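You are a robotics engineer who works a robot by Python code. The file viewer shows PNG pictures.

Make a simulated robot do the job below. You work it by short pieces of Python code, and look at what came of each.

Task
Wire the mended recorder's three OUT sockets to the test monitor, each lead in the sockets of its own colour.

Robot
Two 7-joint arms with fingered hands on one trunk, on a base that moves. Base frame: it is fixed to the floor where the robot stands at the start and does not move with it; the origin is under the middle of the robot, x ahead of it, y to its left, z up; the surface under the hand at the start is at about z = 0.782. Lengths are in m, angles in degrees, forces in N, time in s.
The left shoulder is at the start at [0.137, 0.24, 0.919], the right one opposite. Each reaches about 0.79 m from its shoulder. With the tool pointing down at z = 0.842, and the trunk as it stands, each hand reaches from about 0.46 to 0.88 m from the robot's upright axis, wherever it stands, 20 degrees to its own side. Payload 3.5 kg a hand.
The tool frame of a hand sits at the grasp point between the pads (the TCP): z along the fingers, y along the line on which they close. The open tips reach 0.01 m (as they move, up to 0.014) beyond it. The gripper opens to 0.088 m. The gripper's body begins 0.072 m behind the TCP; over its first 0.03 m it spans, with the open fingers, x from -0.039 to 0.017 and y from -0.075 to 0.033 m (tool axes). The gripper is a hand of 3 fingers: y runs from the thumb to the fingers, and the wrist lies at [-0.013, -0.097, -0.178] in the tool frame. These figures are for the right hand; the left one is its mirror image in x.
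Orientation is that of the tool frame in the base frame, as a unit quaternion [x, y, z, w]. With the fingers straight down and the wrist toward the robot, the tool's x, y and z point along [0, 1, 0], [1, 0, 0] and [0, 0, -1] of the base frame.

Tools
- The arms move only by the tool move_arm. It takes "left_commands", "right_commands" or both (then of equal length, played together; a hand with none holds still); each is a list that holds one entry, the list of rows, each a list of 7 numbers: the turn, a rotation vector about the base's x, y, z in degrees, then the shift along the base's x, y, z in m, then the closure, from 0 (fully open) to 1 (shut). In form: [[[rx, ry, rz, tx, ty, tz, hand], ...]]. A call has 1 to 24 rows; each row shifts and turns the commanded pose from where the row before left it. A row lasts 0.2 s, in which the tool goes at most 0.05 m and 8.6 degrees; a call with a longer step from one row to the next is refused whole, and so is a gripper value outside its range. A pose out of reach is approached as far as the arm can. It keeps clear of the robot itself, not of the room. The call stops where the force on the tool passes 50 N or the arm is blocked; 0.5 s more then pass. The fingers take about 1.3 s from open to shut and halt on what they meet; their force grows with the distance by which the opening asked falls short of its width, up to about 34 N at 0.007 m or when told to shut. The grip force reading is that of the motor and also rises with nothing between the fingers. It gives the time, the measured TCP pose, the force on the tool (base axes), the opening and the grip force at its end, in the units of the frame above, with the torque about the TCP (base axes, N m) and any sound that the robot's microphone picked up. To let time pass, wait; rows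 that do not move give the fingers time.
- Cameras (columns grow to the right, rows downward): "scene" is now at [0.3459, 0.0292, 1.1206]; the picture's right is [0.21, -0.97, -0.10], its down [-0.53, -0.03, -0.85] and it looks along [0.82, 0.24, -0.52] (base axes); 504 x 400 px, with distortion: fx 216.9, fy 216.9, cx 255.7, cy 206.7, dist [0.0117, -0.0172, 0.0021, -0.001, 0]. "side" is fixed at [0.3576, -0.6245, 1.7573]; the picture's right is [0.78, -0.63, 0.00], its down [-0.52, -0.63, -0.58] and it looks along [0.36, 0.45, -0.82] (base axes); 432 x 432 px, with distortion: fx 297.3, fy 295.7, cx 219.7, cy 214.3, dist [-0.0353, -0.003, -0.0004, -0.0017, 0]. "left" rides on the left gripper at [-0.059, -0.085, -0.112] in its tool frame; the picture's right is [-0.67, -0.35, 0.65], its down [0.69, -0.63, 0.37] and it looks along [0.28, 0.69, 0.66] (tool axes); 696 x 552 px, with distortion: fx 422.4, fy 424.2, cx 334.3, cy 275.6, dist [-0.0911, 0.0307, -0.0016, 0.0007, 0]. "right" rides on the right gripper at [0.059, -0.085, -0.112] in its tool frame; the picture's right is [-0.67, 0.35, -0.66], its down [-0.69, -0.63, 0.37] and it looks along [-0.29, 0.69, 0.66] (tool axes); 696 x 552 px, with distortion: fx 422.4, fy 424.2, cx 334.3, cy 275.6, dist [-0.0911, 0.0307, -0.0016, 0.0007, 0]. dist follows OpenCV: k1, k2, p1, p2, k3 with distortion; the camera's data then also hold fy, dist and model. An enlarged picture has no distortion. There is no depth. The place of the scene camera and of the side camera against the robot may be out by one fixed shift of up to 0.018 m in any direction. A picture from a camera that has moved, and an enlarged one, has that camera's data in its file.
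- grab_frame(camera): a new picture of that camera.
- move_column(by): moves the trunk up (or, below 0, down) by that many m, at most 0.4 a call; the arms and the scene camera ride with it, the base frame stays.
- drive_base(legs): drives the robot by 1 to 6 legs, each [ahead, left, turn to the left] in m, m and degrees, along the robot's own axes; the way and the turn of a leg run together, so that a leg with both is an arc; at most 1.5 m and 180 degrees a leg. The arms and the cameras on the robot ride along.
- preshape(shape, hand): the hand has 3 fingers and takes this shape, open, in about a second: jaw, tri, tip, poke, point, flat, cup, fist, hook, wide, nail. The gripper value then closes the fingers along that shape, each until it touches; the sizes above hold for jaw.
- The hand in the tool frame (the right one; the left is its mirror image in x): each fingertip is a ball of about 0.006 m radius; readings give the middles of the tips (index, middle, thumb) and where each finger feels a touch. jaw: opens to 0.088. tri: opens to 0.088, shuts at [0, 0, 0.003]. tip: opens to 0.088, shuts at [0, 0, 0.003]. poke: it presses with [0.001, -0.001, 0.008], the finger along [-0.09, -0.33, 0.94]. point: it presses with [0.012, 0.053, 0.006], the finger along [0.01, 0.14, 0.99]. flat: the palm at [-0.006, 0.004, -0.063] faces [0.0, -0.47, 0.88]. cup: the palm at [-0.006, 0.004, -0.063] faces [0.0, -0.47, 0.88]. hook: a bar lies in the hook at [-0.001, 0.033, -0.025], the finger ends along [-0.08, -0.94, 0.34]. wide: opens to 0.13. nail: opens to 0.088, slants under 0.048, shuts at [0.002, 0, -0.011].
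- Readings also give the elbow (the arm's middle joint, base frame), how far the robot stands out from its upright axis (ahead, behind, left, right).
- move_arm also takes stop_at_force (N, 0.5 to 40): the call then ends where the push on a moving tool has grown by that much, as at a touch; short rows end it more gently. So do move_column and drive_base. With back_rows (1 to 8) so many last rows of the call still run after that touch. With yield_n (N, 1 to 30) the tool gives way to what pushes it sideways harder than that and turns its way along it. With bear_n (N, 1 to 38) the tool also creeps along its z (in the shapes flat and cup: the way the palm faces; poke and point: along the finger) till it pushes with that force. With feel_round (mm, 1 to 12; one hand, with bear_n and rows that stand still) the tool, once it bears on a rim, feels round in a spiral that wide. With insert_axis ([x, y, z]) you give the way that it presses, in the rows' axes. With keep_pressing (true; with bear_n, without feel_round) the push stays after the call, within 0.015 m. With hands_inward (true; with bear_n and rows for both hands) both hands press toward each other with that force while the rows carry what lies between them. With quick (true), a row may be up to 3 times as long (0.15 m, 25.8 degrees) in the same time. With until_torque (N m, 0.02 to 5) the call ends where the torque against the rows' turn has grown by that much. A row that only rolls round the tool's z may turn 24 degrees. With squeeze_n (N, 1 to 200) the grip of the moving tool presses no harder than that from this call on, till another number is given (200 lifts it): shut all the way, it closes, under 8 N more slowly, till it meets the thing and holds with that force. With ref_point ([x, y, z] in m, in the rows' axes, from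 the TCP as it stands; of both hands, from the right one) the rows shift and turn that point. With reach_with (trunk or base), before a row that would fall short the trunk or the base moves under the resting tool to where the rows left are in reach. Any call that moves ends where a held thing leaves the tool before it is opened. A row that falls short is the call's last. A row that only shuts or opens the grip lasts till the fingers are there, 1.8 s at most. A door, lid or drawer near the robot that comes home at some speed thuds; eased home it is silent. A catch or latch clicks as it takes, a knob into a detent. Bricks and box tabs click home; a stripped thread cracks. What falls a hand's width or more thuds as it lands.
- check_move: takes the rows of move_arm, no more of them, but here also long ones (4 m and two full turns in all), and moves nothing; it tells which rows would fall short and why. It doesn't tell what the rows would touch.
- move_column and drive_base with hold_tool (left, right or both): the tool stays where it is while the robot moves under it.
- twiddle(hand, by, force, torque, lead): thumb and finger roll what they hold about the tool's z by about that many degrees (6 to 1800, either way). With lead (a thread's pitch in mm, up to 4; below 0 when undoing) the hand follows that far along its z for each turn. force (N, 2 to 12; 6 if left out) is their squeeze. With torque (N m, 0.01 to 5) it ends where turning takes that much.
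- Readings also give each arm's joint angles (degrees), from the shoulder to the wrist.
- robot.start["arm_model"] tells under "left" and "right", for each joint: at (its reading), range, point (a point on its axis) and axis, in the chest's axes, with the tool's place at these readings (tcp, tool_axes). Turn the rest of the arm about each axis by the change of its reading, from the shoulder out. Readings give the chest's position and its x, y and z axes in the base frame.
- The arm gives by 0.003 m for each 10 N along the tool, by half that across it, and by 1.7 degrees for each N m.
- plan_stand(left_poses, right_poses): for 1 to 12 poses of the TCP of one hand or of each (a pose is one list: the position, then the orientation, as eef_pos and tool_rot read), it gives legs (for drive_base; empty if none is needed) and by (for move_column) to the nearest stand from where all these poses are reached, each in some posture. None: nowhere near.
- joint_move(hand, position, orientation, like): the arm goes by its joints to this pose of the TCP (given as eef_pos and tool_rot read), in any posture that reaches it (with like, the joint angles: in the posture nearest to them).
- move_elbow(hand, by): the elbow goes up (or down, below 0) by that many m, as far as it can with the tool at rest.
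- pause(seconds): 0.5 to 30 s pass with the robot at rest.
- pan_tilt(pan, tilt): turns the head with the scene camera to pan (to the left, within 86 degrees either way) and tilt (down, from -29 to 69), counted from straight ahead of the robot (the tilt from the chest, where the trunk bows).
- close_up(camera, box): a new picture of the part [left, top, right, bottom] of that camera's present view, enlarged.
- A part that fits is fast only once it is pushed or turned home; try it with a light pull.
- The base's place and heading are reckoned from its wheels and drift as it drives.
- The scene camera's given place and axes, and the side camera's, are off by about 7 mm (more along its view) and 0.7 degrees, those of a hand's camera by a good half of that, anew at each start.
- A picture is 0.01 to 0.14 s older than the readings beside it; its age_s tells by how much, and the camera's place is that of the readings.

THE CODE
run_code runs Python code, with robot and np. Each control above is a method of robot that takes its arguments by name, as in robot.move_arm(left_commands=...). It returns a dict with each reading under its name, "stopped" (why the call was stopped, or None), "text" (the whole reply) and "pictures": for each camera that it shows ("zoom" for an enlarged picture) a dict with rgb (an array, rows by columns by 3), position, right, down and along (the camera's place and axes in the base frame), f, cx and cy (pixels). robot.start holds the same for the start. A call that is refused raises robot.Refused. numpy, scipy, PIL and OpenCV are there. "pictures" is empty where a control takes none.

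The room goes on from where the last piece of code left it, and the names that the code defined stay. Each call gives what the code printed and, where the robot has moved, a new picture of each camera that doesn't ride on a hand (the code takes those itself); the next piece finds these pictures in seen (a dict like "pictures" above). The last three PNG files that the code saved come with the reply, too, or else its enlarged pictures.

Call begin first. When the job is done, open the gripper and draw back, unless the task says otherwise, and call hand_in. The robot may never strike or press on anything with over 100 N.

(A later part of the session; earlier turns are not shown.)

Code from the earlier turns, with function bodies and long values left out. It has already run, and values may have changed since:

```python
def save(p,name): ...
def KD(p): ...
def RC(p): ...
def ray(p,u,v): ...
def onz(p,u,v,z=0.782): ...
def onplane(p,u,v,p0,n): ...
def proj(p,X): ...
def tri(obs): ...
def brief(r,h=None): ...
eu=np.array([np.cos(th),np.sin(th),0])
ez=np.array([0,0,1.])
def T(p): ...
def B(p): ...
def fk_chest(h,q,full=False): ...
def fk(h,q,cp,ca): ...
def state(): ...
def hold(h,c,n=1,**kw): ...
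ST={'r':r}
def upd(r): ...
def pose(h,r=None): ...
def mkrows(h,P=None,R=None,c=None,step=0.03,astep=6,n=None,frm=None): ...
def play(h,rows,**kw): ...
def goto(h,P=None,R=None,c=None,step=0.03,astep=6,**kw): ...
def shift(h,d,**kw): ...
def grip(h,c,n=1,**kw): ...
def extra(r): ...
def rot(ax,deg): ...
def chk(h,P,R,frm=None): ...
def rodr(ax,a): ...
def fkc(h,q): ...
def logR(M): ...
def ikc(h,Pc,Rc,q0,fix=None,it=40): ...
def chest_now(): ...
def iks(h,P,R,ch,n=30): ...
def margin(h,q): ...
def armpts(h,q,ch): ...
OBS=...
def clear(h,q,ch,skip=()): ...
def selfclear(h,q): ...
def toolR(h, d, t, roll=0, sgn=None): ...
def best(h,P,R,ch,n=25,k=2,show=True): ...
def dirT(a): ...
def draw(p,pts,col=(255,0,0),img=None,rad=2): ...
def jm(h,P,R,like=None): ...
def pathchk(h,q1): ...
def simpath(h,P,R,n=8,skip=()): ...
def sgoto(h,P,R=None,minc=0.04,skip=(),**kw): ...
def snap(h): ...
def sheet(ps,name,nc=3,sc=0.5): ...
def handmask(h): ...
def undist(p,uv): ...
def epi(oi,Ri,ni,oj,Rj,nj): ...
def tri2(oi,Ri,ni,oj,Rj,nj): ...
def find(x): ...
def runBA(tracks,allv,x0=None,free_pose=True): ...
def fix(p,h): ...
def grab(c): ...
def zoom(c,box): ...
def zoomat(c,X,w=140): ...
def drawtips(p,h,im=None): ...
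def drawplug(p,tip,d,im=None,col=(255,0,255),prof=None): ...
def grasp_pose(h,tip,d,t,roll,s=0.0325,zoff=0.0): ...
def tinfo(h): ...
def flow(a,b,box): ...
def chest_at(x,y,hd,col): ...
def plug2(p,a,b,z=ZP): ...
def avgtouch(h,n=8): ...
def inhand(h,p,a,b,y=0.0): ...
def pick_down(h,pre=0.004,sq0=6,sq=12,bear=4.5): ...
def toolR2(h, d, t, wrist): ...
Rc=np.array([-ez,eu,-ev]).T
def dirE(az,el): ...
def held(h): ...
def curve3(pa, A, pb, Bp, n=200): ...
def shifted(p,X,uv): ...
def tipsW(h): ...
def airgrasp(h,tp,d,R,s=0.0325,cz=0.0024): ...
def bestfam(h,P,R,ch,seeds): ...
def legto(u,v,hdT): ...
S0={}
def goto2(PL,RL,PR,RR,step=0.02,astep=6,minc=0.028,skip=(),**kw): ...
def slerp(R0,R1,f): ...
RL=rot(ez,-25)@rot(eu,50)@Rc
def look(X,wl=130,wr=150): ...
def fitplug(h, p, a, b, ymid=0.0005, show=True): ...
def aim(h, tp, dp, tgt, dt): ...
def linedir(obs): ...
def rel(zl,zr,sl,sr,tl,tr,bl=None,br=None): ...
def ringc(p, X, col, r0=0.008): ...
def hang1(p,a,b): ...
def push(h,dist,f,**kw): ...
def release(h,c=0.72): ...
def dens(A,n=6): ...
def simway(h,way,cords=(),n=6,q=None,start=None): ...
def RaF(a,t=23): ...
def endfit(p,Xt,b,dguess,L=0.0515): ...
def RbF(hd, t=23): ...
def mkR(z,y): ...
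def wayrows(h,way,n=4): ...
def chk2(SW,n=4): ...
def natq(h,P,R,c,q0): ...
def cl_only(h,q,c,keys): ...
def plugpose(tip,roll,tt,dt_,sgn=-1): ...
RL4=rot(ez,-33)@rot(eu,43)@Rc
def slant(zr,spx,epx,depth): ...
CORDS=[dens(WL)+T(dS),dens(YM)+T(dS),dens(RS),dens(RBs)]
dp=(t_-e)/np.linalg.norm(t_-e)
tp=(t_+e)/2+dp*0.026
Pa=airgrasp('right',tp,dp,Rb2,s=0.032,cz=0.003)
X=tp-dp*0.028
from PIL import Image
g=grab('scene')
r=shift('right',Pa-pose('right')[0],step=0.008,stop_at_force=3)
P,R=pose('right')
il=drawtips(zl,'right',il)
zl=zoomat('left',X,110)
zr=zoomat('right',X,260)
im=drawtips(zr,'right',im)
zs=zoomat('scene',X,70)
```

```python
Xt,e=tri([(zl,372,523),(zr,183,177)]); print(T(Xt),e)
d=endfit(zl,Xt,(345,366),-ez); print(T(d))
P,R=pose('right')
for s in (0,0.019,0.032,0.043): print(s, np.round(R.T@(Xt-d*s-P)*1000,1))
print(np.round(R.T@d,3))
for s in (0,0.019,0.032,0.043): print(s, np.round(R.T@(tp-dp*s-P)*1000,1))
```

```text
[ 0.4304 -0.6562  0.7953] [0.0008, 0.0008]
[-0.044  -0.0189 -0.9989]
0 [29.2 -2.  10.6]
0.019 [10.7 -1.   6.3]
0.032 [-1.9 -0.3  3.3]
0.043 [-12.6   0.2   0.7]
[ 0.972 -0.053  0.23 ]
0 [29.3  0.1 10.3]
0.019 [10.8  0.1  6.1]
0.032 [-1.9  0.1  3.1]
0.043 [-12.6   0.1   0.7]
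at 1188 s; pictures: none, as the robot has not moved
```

```python
grip('right',0.78,n=1); tinfo('right')
grip('right',1.0,n=1,squeeze_n=5); tinfo('right')
grip('right',1.0,n=2,squeeze_n=10); tinfo('right')
zl=zoomat('left',X,110); zr=zoomat('right',X,260)
Image.fromarray(zl['rgb']).save('a.png'); 
im=drawplug(zr,tp,dp); im=drawtips(zr,'right',im); Image.fromarray(im).save('b.png')
zs=zoomat('scene',X,70); save(zs,'c.png')
```

```text
w 0.0168 g 0.1 tips [[0.0054, 0.0153, 0.0032], [-0.0087, 0.0145, 0.0029], [0.0004, -0.0122, 0.0022]] touch None F [0.06, 0.37, -0.26] | right joints allow a turn about the tool's z of: [100.0, -260.0]
  w 0.0056 g 5.2 tips [[0.0055, 0.0065, 0.004], [-0.0088, 0.0085, 0.0026], [0.0005, -0.0122, 0.0029]] touch [[0.0054, 0.0035, 0.0042], [-0.0085, 0.0047, 0.0029], [0.0005, -0.0068, 0.0026]] F [0.04, -0.19, 0.08] | right joints allow a turn about the tool's z of: [100.0, -260.0]
  w 0.0044 g 10.7 tips [[0.0055, 0.0065, 0.004], [-0.0097, 0.0081, 0.0035], [0.0002, -0.0114, 0.0021]] touch [[0.0047, 0.0029, 0.0038], [-0.0087, 0.004, 0.0023], [0.0006, -0.0065, 0.0028]] F [0.12, 0.07, 0.0] | right joints allow a turn about the tool's z of: [100.0, -260.0]
at 1191 s; pictures: scene, side, a.png, b.png, c.png
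```

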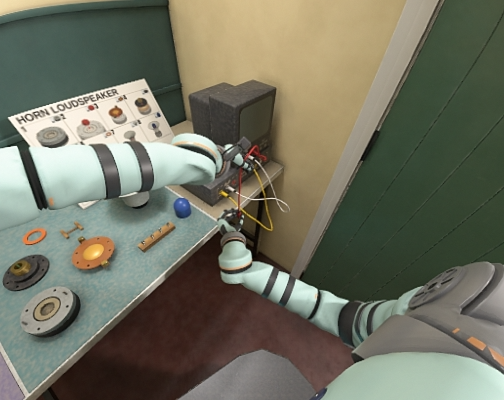

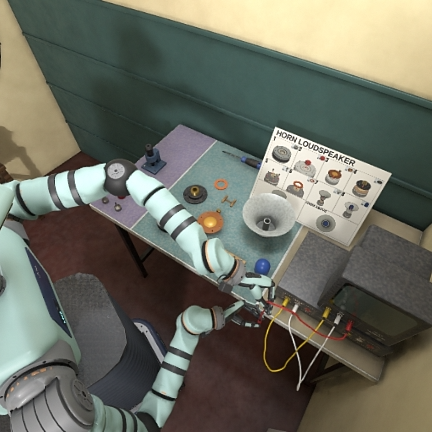

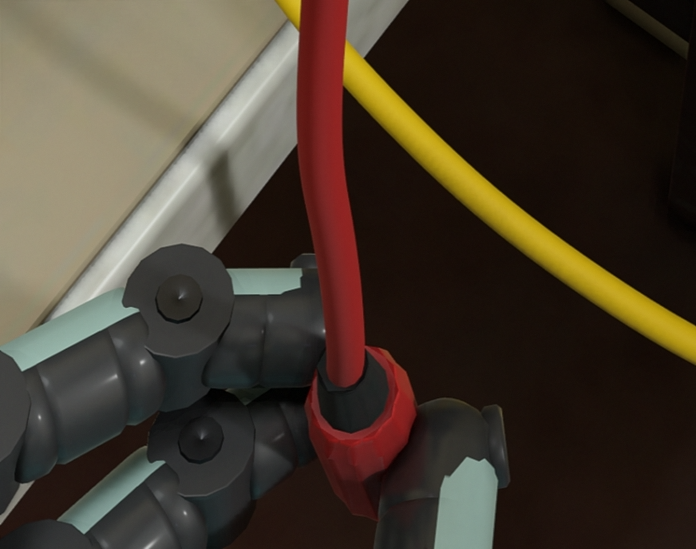

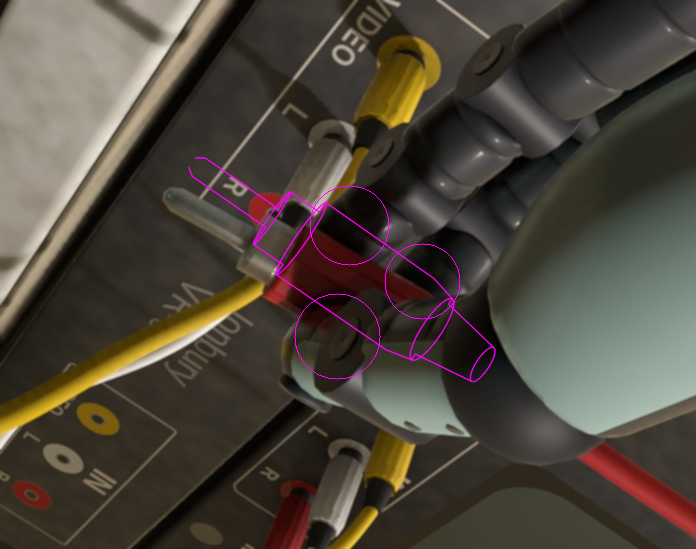

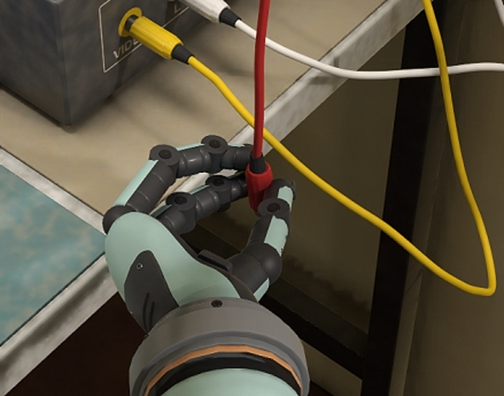

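```python
P,R=pose('right')
o,rr=ray(zr,168,195)
# tip 52.5 mm from the cord end; cord end from the left cam on the plane x_tool=-0.0215
Xe=onplane(zl,345,378,P+R@np.array([-0.0212,0,0]),R[:,0]) if True else None
print('end',np.round(R.T@(Xe-P)*1000,1))
Xm=P+R@np.array([-0.001,-0.0016,0.003])
for k in np.arange(0.125,0.165,0.005):
    Xt=o+k*rr; print(round(k,3),np.round(R.T@(Xt-P)*1000,1),round(np.linalg.norm(Xt-Xe)*1000,1))
PL,RLn=pose('left'); print(T(PL)); tinfo('left')
sheet([zoomat('scene',PL,110),zoomat('side',PL,110)],'a.png',2,1.2)
save(grab('left'),'b.png')
```

```text
end [-21.2  -0.   -2.5]
0.125 [ 35.5 -25.1 -14.7] 63.2
0.13 [ 34.5 -22.2 -10.7] 60.5
0.135 [ 33.5 -19.3  -6.7] 58.2
0.14 [ 32.6 -16.5  -2.8] 56.2
0.145 [ 31.6 -13.6   1.2] 54.6
0.15 [ 30.6 -10.7   5.2] 53.4
0.155 [29.6 -7.8  9.1] 52.7
0.16 [28.6 -4.9 13.1] 52.4
0.165 [27.6 -2.1 17.1] 52.7
[ 0.4093 -0.6666  1.0141]
  w 0.0 g 19.8 tips [[-0.0042, -0.0014, 0.0027], [0.0101, -0.0008, 0.0047], [0.0016, -0.0001, 0.0026]] touch None F [0.07, 0.04, -0.36] | right joints allow a turn about the tool's z of: [100.0, -260.0]
at 1191 s; pictures: a.png, b.png
```

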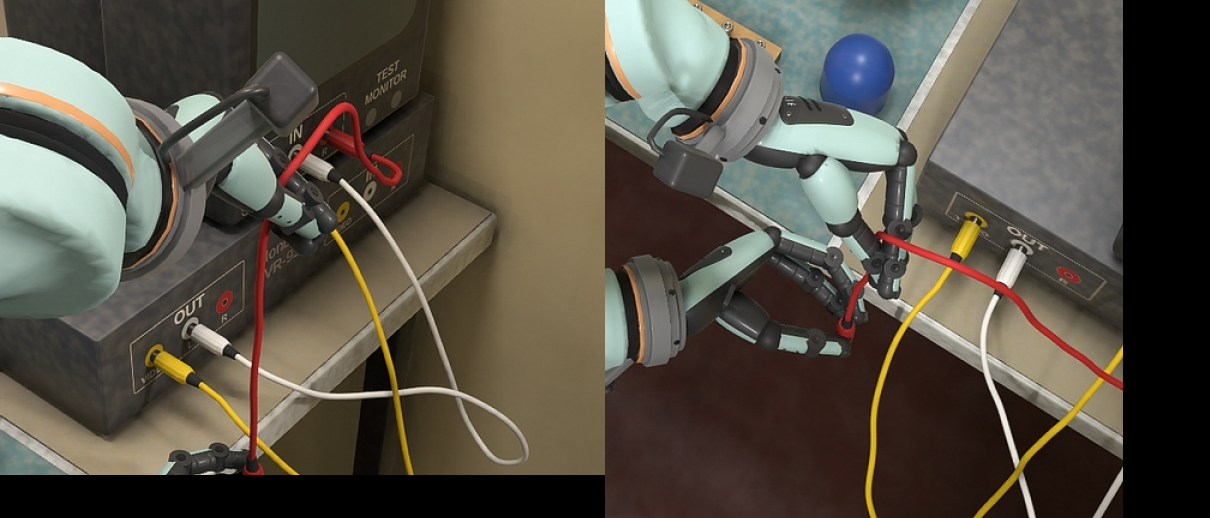

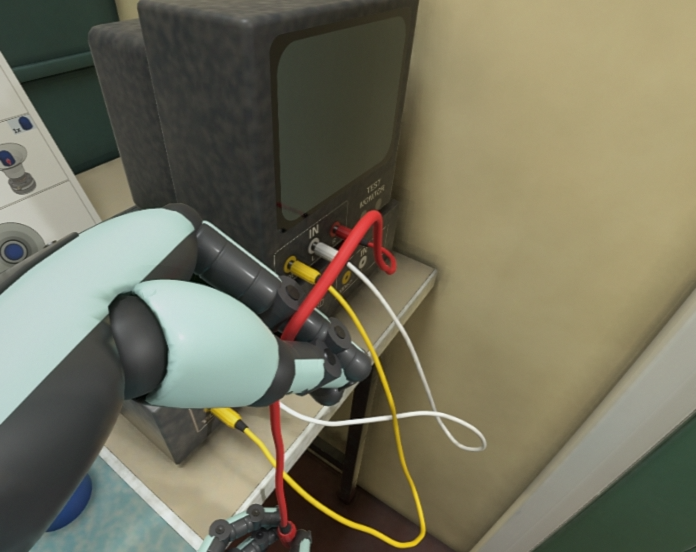

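```python
tt=np.array([0.0286,-0.0049,0.0131]); dt_=np.array([49.8,-4.9,15.6]); dt_/=np.linalg.norm(dt_)
PL,RLn=pose('left')
tg=B([0.415,-0.70,0.975])
print(simpath('left',tg,RLn), chk('left',tg,RLn)[:200])
r=sgoto('left',tg,RLn,step=0.01,stop_at_force=3)
print(r and r['stopped'])
grip('left',0.6,n=2,squeeze_n=200); tinfo('left')
PL,RLn=pose('left')
sheet([zoomat('scene',PL,130),zoomat('side',PL,130)],'a.png',2,1.2)
save(grab('left'),'b.png')
```

```text
((np.float64(0.12), 'mon', 13), 21, array([103.,  -2., -96.,  51.,  74., -21., 109.])) every row is in reach
left fingertips at the last pose, as now bent (base frame): [[0.606, -0.544, 0.978], [0.609, -0.536, 0.966], [0.61, -0.541, 0.973]]
None
  w 0.032 g 0.1 tips [[-0.0052, 0.0247, 0.0041], [0.0087, 0.0244, 0.0044], [-0.0003, -0.0242, 0.0035]] touch None F [-0.14, -0.01, -0.02] | left joints allow a turn about the tool's z of: [50.0, -20.0]
at 1195 s; pictures: scene, side, a.png, b.png
```

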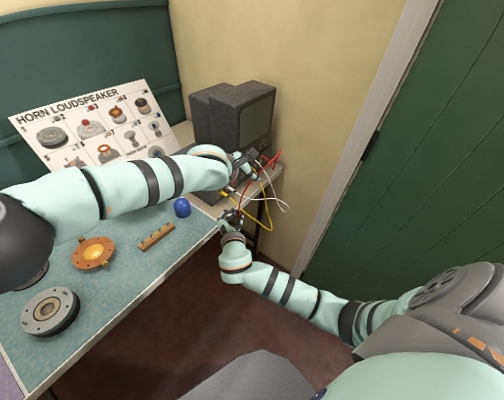

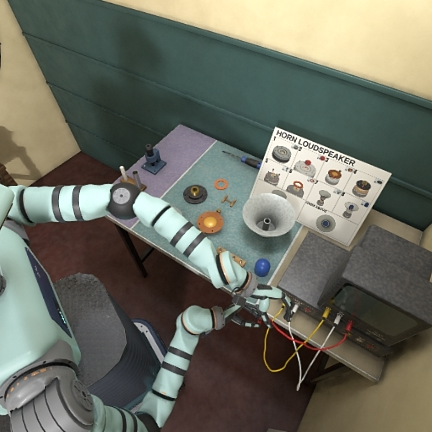

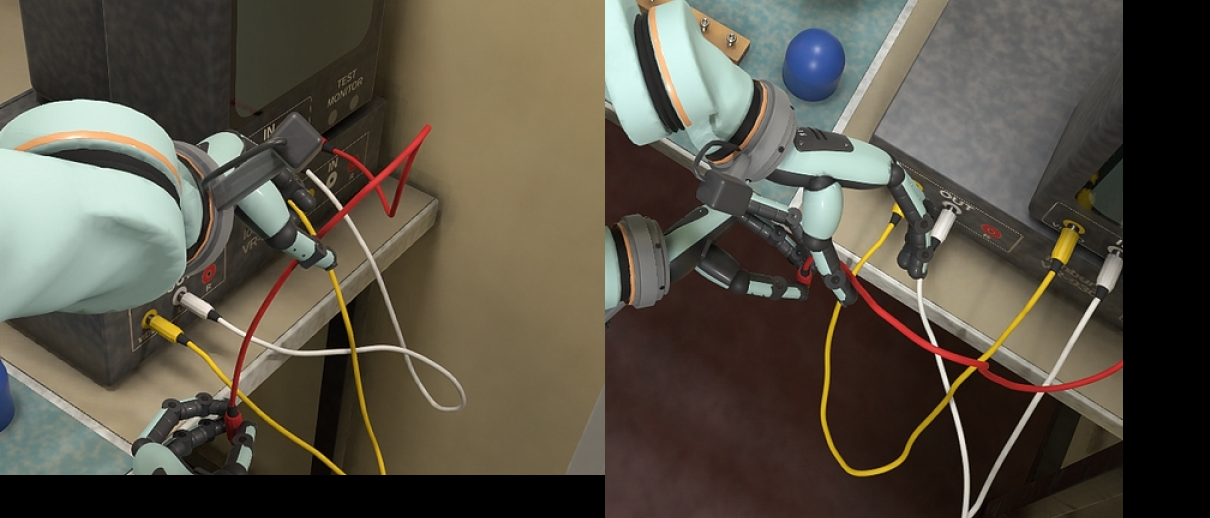

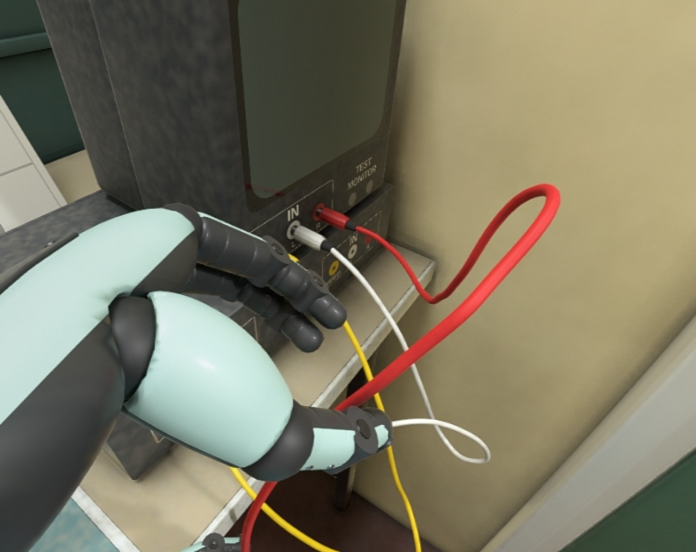

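```python
PL,RLn=pose('left'); print(T(RLn[:,2]))
r=shift('left',-RLn[:,2]*0.06,step=0.01,stop_at_force=2); print(r['stopped'])
tinfo('left'); tinfo('right')
PL,RLn=pose('left')
sheet([zoomat('scene',B([0.43,-0.73,0.92]),150),zoomat('side',B([0.43,-0.73,0.92]),130)],'a.png',2,1.2)
save(grab('left'),'b.png')
```

```text
[-0.4009 -0.6136 -0.6802]
None
  w 0.032 g 0.1 tips [[-0.0052, 0.0247, 0.0041], [0.0087, 0.0244, 0.0044], [-0.0003, -0.0242, 0.0035]] touch None F [-1.1, -0.6, -0.7] | left joints allow a turn about the tool's z of: [70.0, -50.0]
  w 0.0044 g 10.3 tips [[0.0055, 0.0065, 0.004], [-0.01, 0.0084, 0.0033], [0.0002, -0.0114, 0.0021]] touch [[0.0032, 0.0034, 0.0044], [-0.008, 0.0036, 0.0019], [-0.0001, -0.0067, 0.0033]] F [-0.1, -0.5, 0.1] | left joints allow a turn about the tool's z of: [70.0, -50.0]
at 1198 s; pictures: scene, side, a.png, b.png
```

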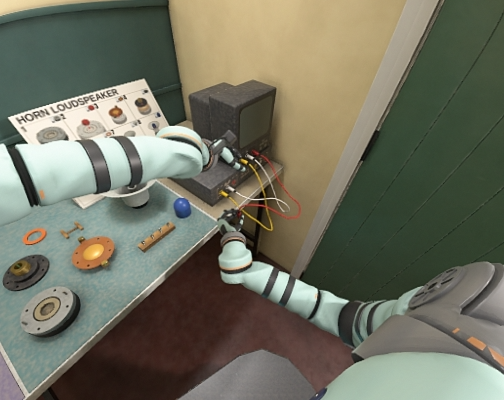

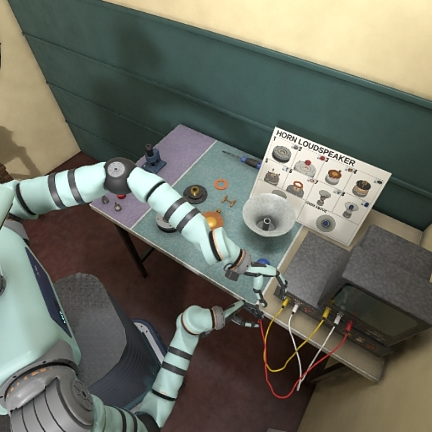

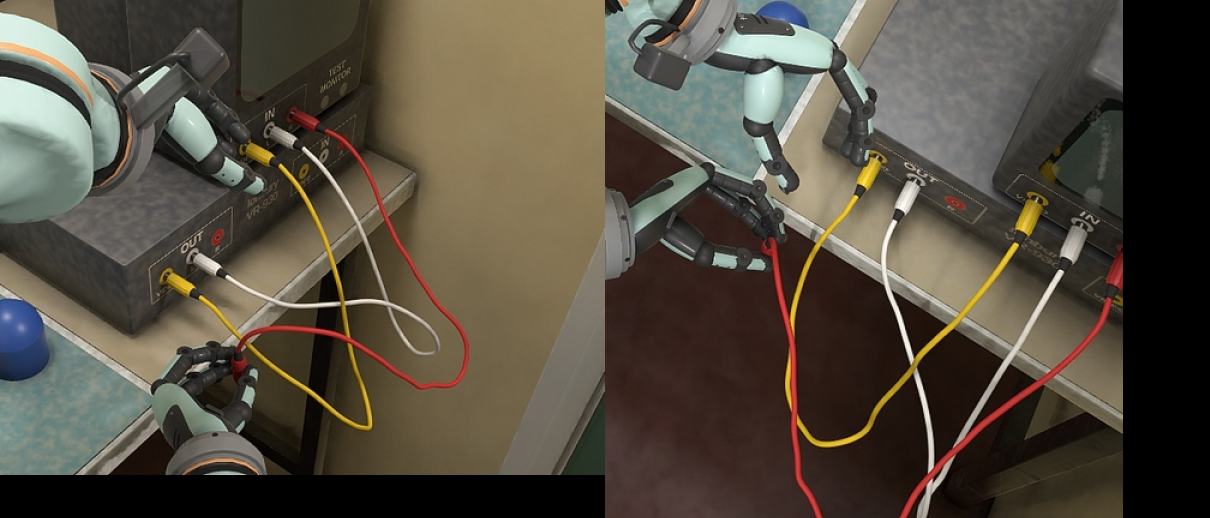

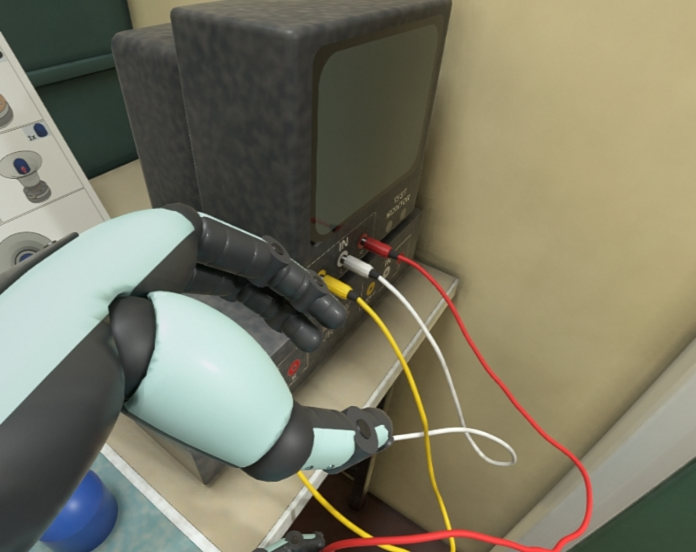

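```python
PL,RLn=pose('left')
tg=B([0.45,-0.45,1.08])
print(simpath('left',tg,RLn), chk('left',tg,RLn)[:200])
print(ST['r']['left_joints'] if 'left_joints' in ST['r'] else [k for k in ST['r'].keys()])
```

```text
((np.float64(0.162), 'mon', 13), 28, array([104.,  54., -90., 116.,  62., -32., 126.])) every row is in reach
left fingertips at the last pose, as now bent (base frame): [[0.588, -0.302, 1.08], [0.59, -0.293, 1.07], [0.542, -0.286, 1.077]]
['stopped', 'text', 'clock', 'left_eef_pos', 'left_tool_rot', 'left_wrist_force', 'left_moment', 'left_width', 'left_grip_force', 'left_shape', 'left_fingertips', 'left_joint angles', 'left_elbow', 'right_eef_pos', 'right_tool_rot', 'right_wrist_force', 'right_moment', 'right_width', 'right_grip_force', 'right_shape', 'right_fingertips', 'right_touch', 'right_joint angles', 'right_elbow', "left joints allow a turn about the tool's z of", 'trunk travel left (down, up)', 'robot x, y, heading', 'stands out', 'chest position', 'chest axes', 'head pan, tilt', 'pictures']
at 1198 s; pictures: scene, side
```

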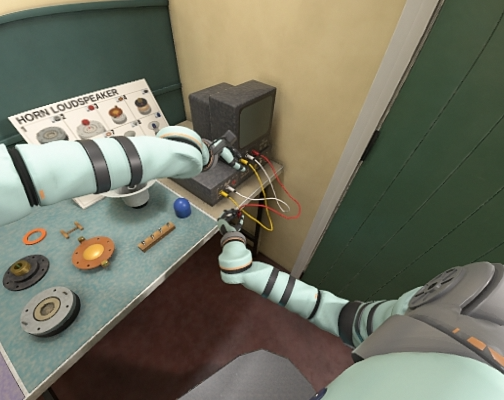

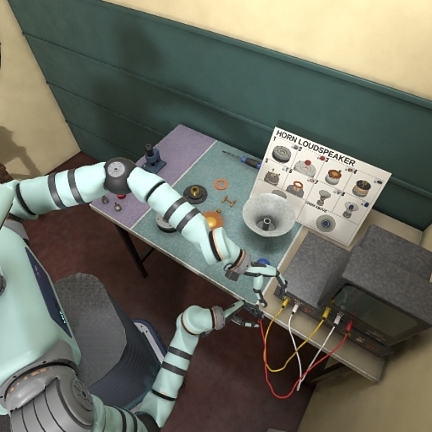

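```python
r=sgoto('left',B([0.44,-0.45,1.09]),RLn,step=0.03); print(r and r['stopped'])
tinfo('right')
O=B(S0['or']) if abs(S0['or'][1]+0.765)<0.01 else S0['or']; print(T(O))
Pf,Rf=plugpose(O-eu*0.006,-9,tt,dt_,sgn=1); print(T(Pf),np.round(Rf,3))
P,R=pose('right')
Rm=slerp(R,Rf,0.55)
way=[(P+B([0,0,0.07]),slerp(R,Rf,0.15)),(B([0.45,-0.70,0.91]),Rm),(Pf+B([-0.02,0.01,0.04]),Rf),(Pf,Rf),(Pf+eu*0.02,Rf)]
print(np.round(ST['r']['right_joint angles']),T(np.array(ST['r']['right_elbow'])))
simway('right',way,CORDS)
print(robot.check_move(right_commands=[wayrows('right',way,4)])['text'])
best('right',Pf,Rf,chest_now())
```

```text
None
  w 0.0044 g 9.9 tips [[0.0055, 0.0065, 0.004], [-0.01, 0.0084, 0.0033], [0.0002, -0.0114, 0.0021]] touch [[0.0038, 0.0026, 0.0038], [-0.0085, 0.0035, 0.0018], [-0.0003, -0.0065, 0.003]] F [0.7, 0.1, -0.1] | left joints allow a turn about the tool's z of: [360.0, -100.0]
[ 0.5424 -0.7648  0.8277]
[ 0.5049 -0.7661  0.8319] [[ 0.917  0.212  0.337]
 [ 0.251 -0.965 -0.077]
 [ 0.309  0.156 -0.938]]
[ 12.  19. -29. 102. -37. -70.  14.] [ 0.0242 -0.5633  0.8784]
   [ 0.432 -0.653  0.897] (np.float64(0.036), 'low', 13) margin 32 [ 14.   9. -21. 110. -33. -79.  16.] cords [0.085 0.032 0.105 0.014]
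   [ 0.45 -0.7   0.91] (np.float64(0.084), 'low', 15) margin 15 [ 26.  -8.   3. 102. -37. -83.  46.] cords [ 0.094  0.067  0.039 -0.007]
   [ 0.485 -0.756  0.872] (np.float64(0.064), 'rec', 14) margin 10 [ 45. -13.  34.  86. -31. -84.  84.] cords [ 0.038  0.006 -0.016 -0.035]
   [ 0.505 -0.766  0.832] (np.float64(0.033), 'rec', 14) margin 11 [ 46.  -9.  33.  74. -34. -78.  90.] cords [-0.     0.002 -0.012 -0.04 ]
   [ 0.525 -0.766  0.832] (np.float64(0.013), 'rec', 14) margin 14 [ 49.  -7.  33.  68. -35. -77.  93.] cords [ 0.001  0.003  0.018 -0.03 ]
every row is in reach
right fingertips at the last pose, as now bent (base frame): [[0.741, -0.576, 0.83], [0.728, -0.581, 0.826], [0.732, -0.56, 0.826]]
    right [  40.   17.   -6.   74.    7. -101.  121.] m 40 (np.float64(0.033), 'rec', 14) self 0.126 elb [ 0.17 -0.59  0.94]
    right [  40.   15.   -3.   74.  122.  100. -123.] m 38 (np.float64(0.033), 'rec', 14) self 0.119 elb [ 0.17 -0.58  0.93]
at 1201 s; pictures: scene, side
```

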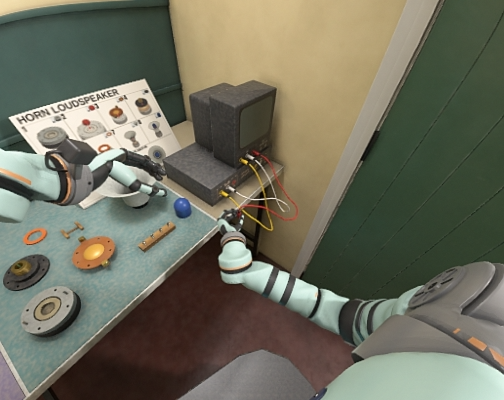

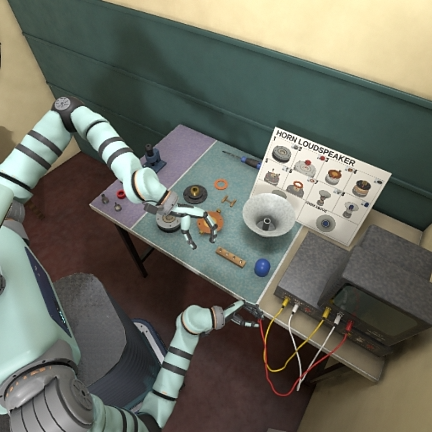

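```python
for c in CORDS: print(np.round(c[0],3),np.round(c[len(c)//2],3),np.round(c[-1],3),len(c))
r=sgoto('right',*way[0],minc=0.02,step=0.015,astep=4,stop_at_force=4); print(r and r['stopped'])
print(np.round(ST['r']['right_joint angles']),T(np.array(ST['r']['right_elbow'])))
upd(robot.move_elbow(hand='right',by=0.04))
print(np.round(ST['r']['right_joint angles']),T(np.array(ST['r']['right_elbow']))); tinfo('right')
C0=B([0.45,-0.73,0.89])
sheet([zoomat('scene',C0,150),zoomat('side',C0,130)],'a.png',2,1.2)
```

```text
[ 0.504 -0.734  0.83 ] [ 0.329 -0.832  0.773] [ 0.51  -0.843  0.901] 73
[ 0.509 -0.807  0.903] [ 0.362 -0.769  0.709] [ 0.504 -0.697  0.828] 73
[ 0.41 -0.66  1.04] [ 0.405 -0.81   0.95 ] [ 0.51  -0.874  0.9  ] 31
[ 0.428 -0.657  0.8  ] [ 0.428 -0.657  0.852] [ 0.425 -0.645  1.   ] 13
None
[ 14.  11. -22. 111. -32. -81.  18.] [ 0.0544 -0.5346  0.8701]
[  23.   28.  -37.  111.  -14. -101.   39.] [ 0.0711 -0.6159  0.9079]
  w 0.0044 g 9.8 tips [[0.0055, 0.0065, 0.004], [-0.01, 0.0084, 0.0033], [0.0002, -0.0114, 0.0021]] touch [[0.0035, 0.0034, 0.0038], [-0.008, 0.0049, 0.0019], [-0.0002, -0.0063, 0.0026]] F [-0.1, 0.4, 0.2] |
at 1206 s; pictures: scene, side, a.png
```

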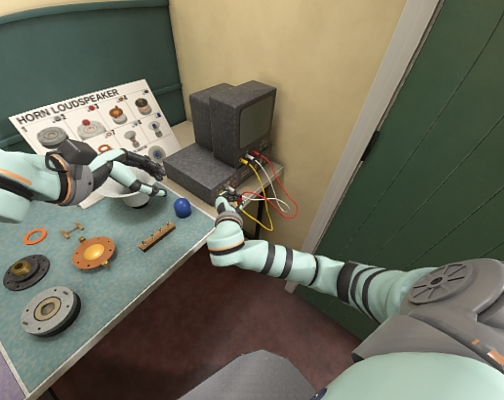

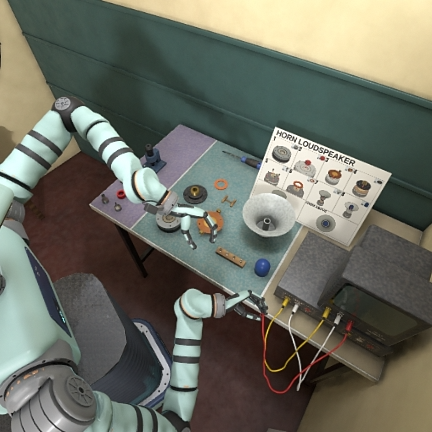

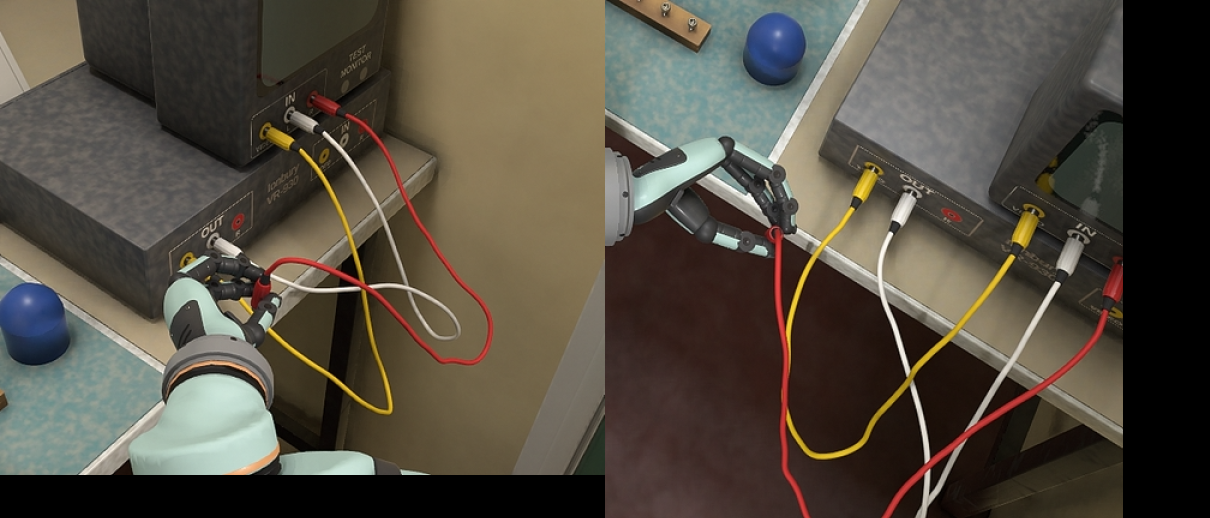

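```python
CORDS=CORDS[:2]
way2=[(B([0.45,-0.69,0.91]),Rm),(B([0.485,-0.72,0.895]),Rf)]
simway('right',way2,CORDS)
print(robot.check_move(right_commands=[wayrows('right',way2,6)])['text'])
r=sgoto('right',*way2[0],minc=0.02,step=0.015,astep=5,stop_at_force=4); print(r and r['stopped'])
print(np.round(ST['r']['right_joint angles']),T(np.array(ST['r']['right_elbow']))); tinfo('right')
sheet([zoomat('scene',C0,150),zoomat('side',C0,130)],'a.png',2,1.2)
```

```text
[ 0.45 -0.69  0.91] (np.float64(0.084), 'low', 15) margin 32 [  28.    9.  -14.  102.  -17. -105.   67.] cords [0.096 0.068]
   [ 0.485 -0.72   0.895] (np.float64(0.077), 'rec', 14) margin 18 [  40.   -5.   14.   91.  -15. -104.  100.] cords [0.067 0.044]
every row is in reach
right fingertips at the last pose, as now bent (base frame): [[0.689, -0.544, 0.894], [0.676, -0.549, 0.891], [0.681, -0.528, 0.891]]
None
[  28.   11.  -16.  103.  -14. -108.   69.] [ 0.1246 -0.5554  0.8962]
  w 0.0047 g 9.5 tips [[0.0055, 0.0065, 0.004], [-0.0088, 0.0091, 0.0045], [-0.0002, -0.0101, 0.0025]] touch [[0.0047, 0.0034, 0.0031], [-0.0088, 0.0045, 0.0028], [0.0, -0.0063, 0.0012]] F [0.2, 0.6, -1.0] | right joints allow a turn about the tool's z of: [70.0, -340.0]
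at 1209 s; pictures: scene, side, a.png
```

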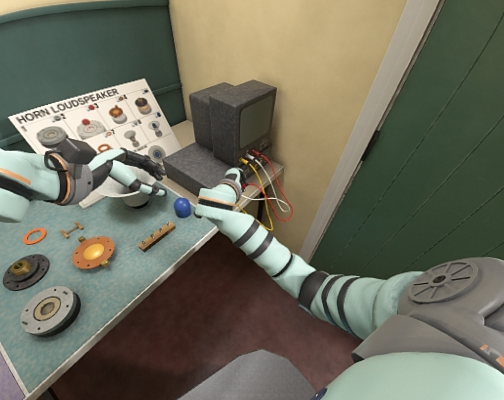

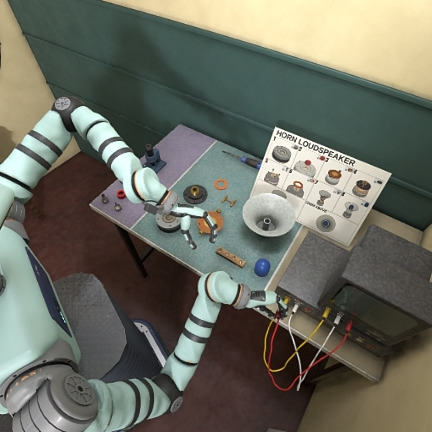

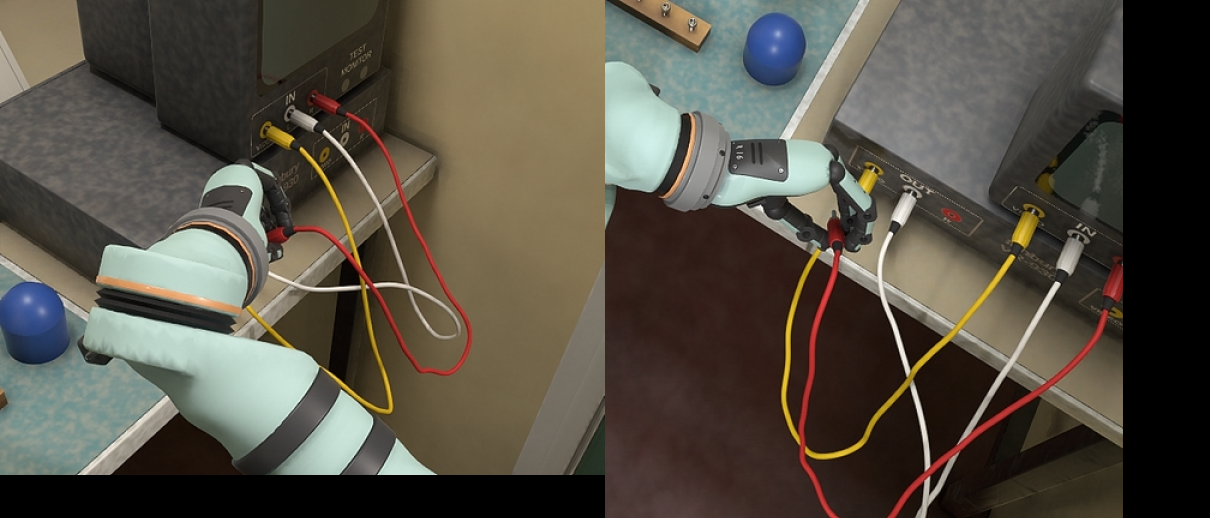

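```python
upd(robot.move_elbow(hand='right',by=0.03))
print(np.round(ST['r']['right_joint angles']),T(np.array(ST['r']['right_elbow'])))
r=sgoto('right',*way2[1],minc=0.02,step=0.015,astep=5,stop_at_force=4); print(r and r['stopped'])
print(np.round(ST['r']['right_joint angles']),T(np.array(ST['r']['right_elbow']))); tinfo('right')
sheet([zoomat('scene',C0,150),zoomat('side',C0,130)],'a.png',2,1.2)
P,R=pose('right')
g=grab('right'); Image.fromarray(drawplug(g,P+R@tt,R@dt_)).save('b.png')
zr=zoomat('right',P+R@(tt*0.5),260); Image.fromarray(drawplug(zr,P+R@tt,R@dt_)).save('c.png')
```

```text
[  33.   25.  -28.  104.    6. -123.   88.] [ 0.1256 -0.6171  0.9239]
None
[  37.   11.   -3.   93.    9. -120.  120.] [ 0.1651 -0.5623  0.9256]
  w 0.0045 g 9.5 tips [[0.0055, 0.0065, 0.004], [-0.0087, 0.0082, 0.0036], [-0.0001, -0.0098, 0.0025]] touch [[0.0043, 0.0042, 0.004], [-0.0075, 0.0042, 0.0014], [0.0006, -0.0065, 0.0021]] F [0.2, -0.4, 0.1] | right joints allow a turn about the tool's z of: [80.0, -350.0]
at 1212 s; pictures: scene, side, a.png, b.png, c.png
```

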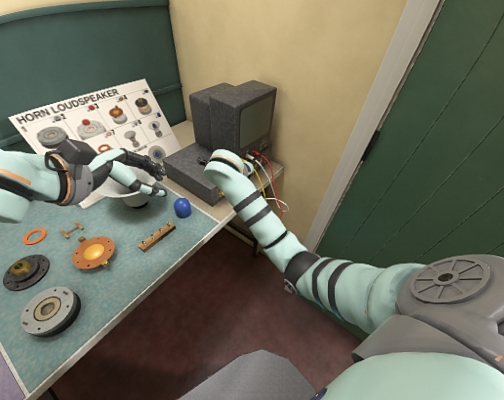

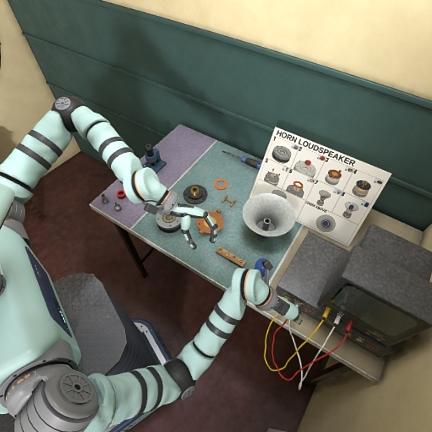

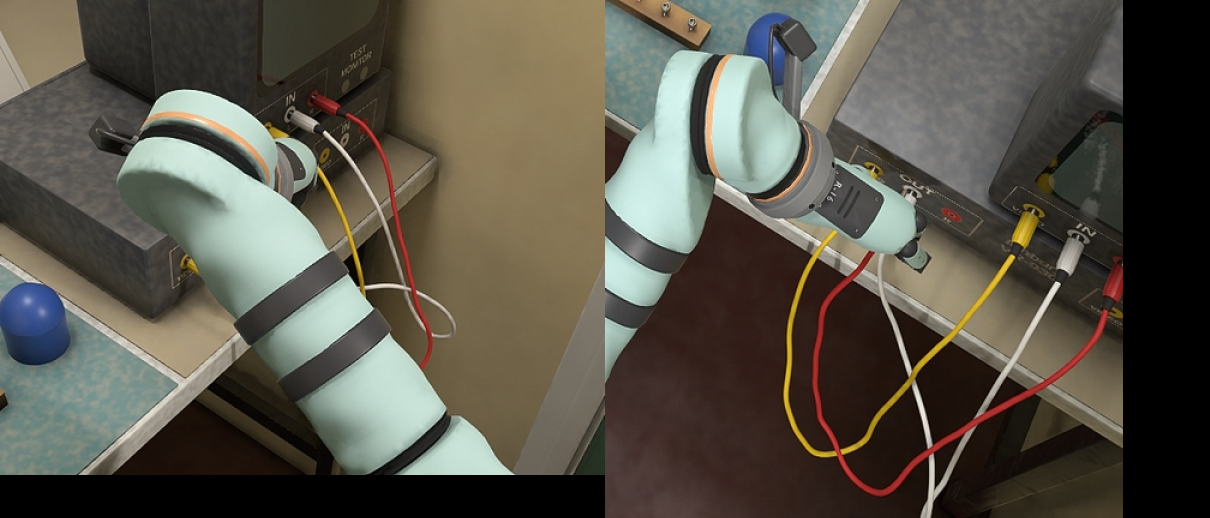

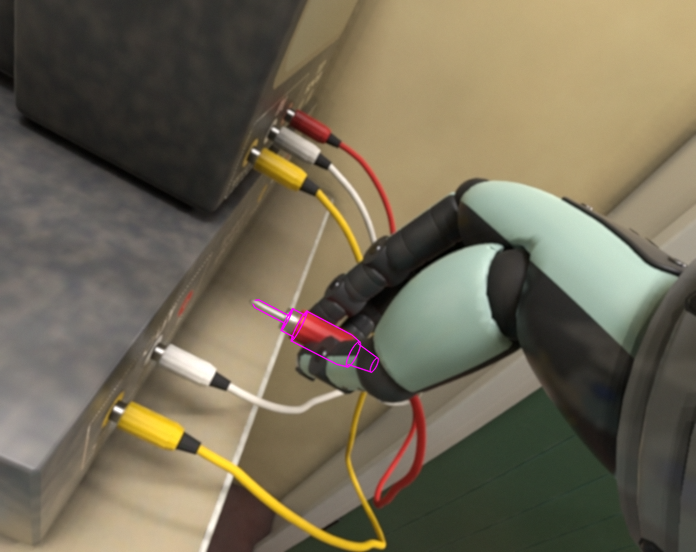

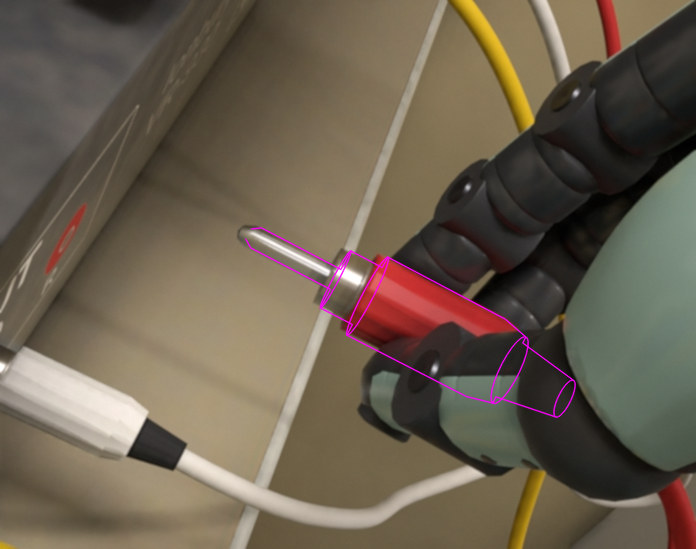

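```python
g=grab('left'); save(g,'a.png'); print(T(g['position']),T(g['along']))
print(T(grab('right')['position']), T(grab('side')['position']), T(grab('scene')['position']))
camL=np.array([-0.059,-0.085,-0.112])
for name,RR in [('RL',RL),('RL4',RL4),('Rc',Rc)]:
    print(name,np.round(T(RR@camL),3),np.round(T(RR@np.array([0.28,0.69,0.66])),2),'z',np.round(T(RR[:,2]),2),'y',np.round(T(RR[:,1]),2))
print(OBS)
qr=np.array(ST['r']['right_joint angles']); L,J=armpts('right',qr,chest_now()); print(np.round([T(j) for j in J],3))
```

```text
[ 0.3923 -0.3733  1.2109] [ 0.4212 -0.6259 -0.6564]
[ 0.5145 -0.6065  1.0041] [ 0.1496 -0.7038  1.7573] [ 0.1521 -0.3282  1.3538]
RL [-0.066  0.06   0.124] [ 0.54 -0.48 -0.69] z [-0.27 -0.58 -0.77] y [ 0.91 -0.42  0.  ]
RL4 [-0.049  0.081  0.12 ] [ 0.42 -0.62 -0.65] z [-0.4  -0.61 -0.68] y [ 0.84 -0.54 -0.  ]
Rc [-0.085  0.112  0.059] [ 0.69 -0.66 -0.28] z [-0. -1.  0.] y [1. 0. 0.]
{'table': ([0.475, -1.03, 0.74], [1.09, 0.135, 0.782]), 'rec': ([0.542, -1.02, 0.782], [0.8, -0.66, 0.873]), 'mon': ([0.548, -1.03, 0.87], [0.82, -0.788, 1.1]), 'wall': ([-2, -2, 0], [2, -1.035, 3]), 'door': ([-0.75, -2, 0], [0.27, -0.918, 3]), 'back': ([1.095, -2, 0], [2, 2, 3]), 'poster': ([0.85, -0.75, 0.78], [1.05, -0.32, 1.08]), 'horn': ([0.7, -0.58, 0.78], [0.88, -0.4, 0.92]), 'press': ([0.735, 0.02, 0.78], [0.81, 0.075, 0.91]), 'tube': ([0.625, 0.0, 0.78], [0.66, 0.1, 0.89]), 'low': ([0.5, -0.62, 0.78], [0.92, -0.15, 0.83])}
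[[ 0.022 -0.407  1.163]
 [ 0.011 -0.473  1.166]
 [ 0.05  -0.499  1.088]
 [ 0.165 -0.563  0.921]
 [ 0.257 -0.578  0.944]
 [ 0.423 -0.591  1.044]
 [ 0.434 -0.631  1.009]]
at 1212 s; pictures: a.png
```

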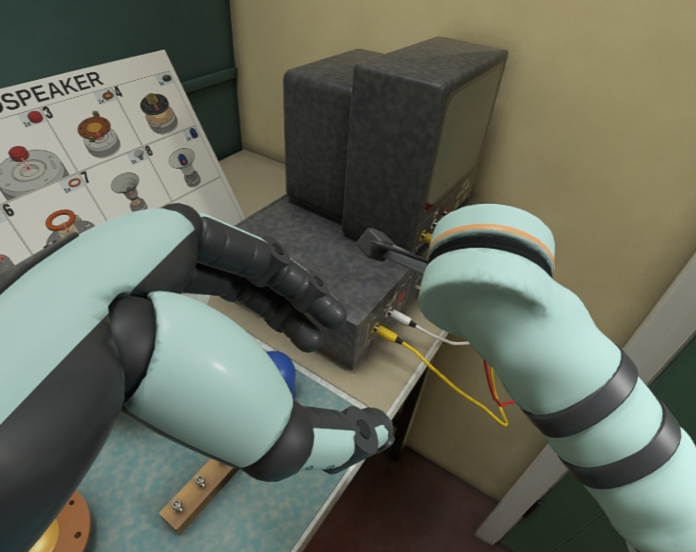

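```python
RV=rot(ez,-15)@rot(eu,10)@Rc
PV=B([0.40,-0.46,0.895])
print(T(PV+RV@camL))
print(simpath('left',PV,RV),chk('left',PV,RV)[:150])
r=sgoto('left',PV,RV,step=0.025,astep=6); print(r and r['stopped'])
print(np.round(ST['r']['left_joint angles']),T(np.array(ST['r']['left_elbow'])))
save(grab('left'),'a.png')
P,R=pose('right')
zl=zoomat('left',P+R@(tt*0.6),116); Image.fromarray(drawplug(zl,P+R@tt,R@dt_)).save('b.png')
```

```text
[ 0.3438 -0.3414  0.9726]
((np.float64(0.075), 'low', 13), 10, array([ 34.,  29., -63., 108., -24., -32., 162.])) every row is in reach
left fingertips at the last pose, as now bent (base frame): [[0.546, -0.32, 0.9], [0.545, -0.318, 0.886], [0.498, -0.321, 0.895]
None
[ 28.  25. -57. 108. -16. -29. 146.] [0.3253 0.0256 0.906 ]
at 1215 s; pictures: scene, side, a.png, b.png
```

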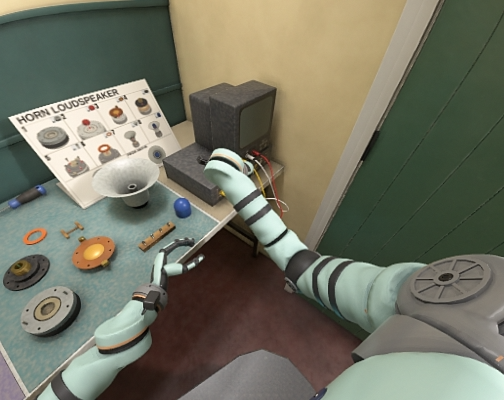

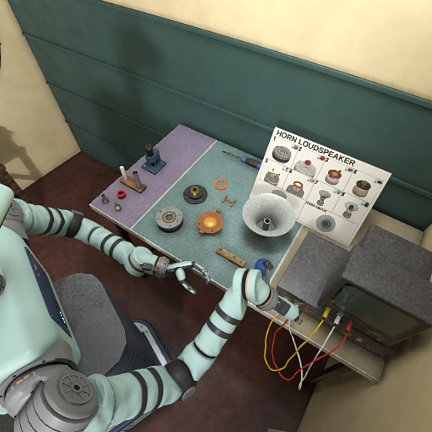

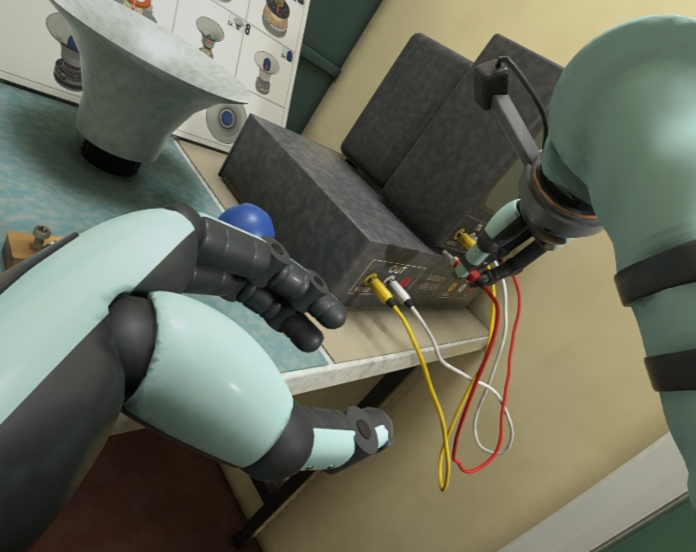

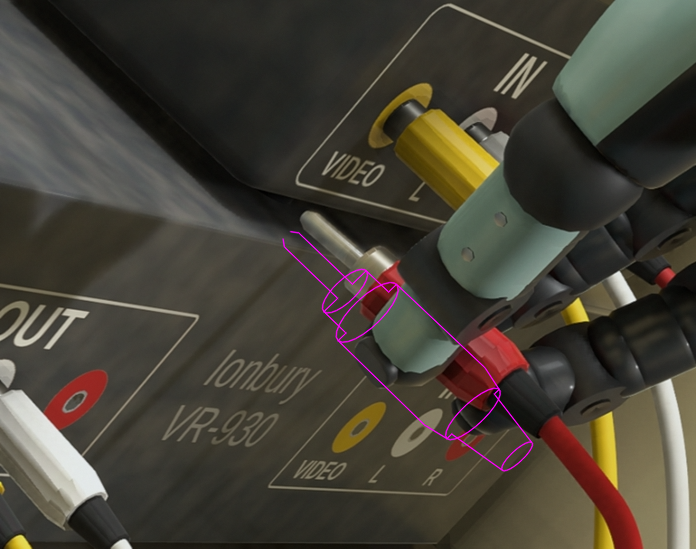

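```python
tt=np.array([0.0296,-0.0049,0.0134])
Pf,Rf=plugpose(O-eu*0.012,-15,tt,dt_,sgn=1); print(T(Pf))
w=[(Pf+B([-0.003,0.012,0.03]),Rf),(Pf,Rf),(Pf+eu*0.026,Rf)]
simway('right',w,CORDS)
print(robot.check_move(right_commands=[wayrows('right',w,6)])['text'])
r=sgoto('right',*w[0],minc=0.015,step=0.01,astep=3,stop_at_force=3); print(r and r['stopped'])
tinfo('right')
P,R=pose('right')
zl,zr=look(O-eu*0.02+ez*0.015,130,300)
sheet([zoomat('scene',C0,150),zoomat('side',O,75)],'c.png',2,1.2)
```

```text
[ 0.4979 -0.7656  0.832 ]
   [ 0.495 -0.754  0.862] (np.float64(0.048), 'rec', 14) margin 35 [  38.   17.  -10.   82.    6. -109.  124.] cords [0.024 0.016]
   [ 0.498 -0.766  0.832] (np.float64(0.04), 'rec', 14) margin 41 [  38.   19.  -12.   76.    4. -102.  126.] cords [-0.002  0.006]
   [ 0.524 -0.766  0.832] (np.float64(0.014), 'rec', 14) margin 41 [ 43.  18. -13.  67.   3. -99. 127.] cords [-0.002  0.007]
every row is in reach
right fingertips at the last pose, as now bent (base frame): [[0.739, -0.576, 0.833], [0.727, -0.582, 0.829], [0.73, -0.562, 0.828]]
None
  w 0.0042 g 9.7 tips [[0.0055, 0.0065, 0.004], [-0.0092, 0.0075, 0.0034], [0.0003, -0.0111, 0.0017]] touch [[0.0045, 0.0042, 0.0038], [-0.0075, 0.0042, 0.0004], [-0.0001, -0.0074, 0.0029]] F [-0.3, 0.4, 0.3] | right joints allow a turn about the tool's z of: [70.0, -110.0]
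at 1217 s; pictures: scene, side, a.png, b.png, c.png
```

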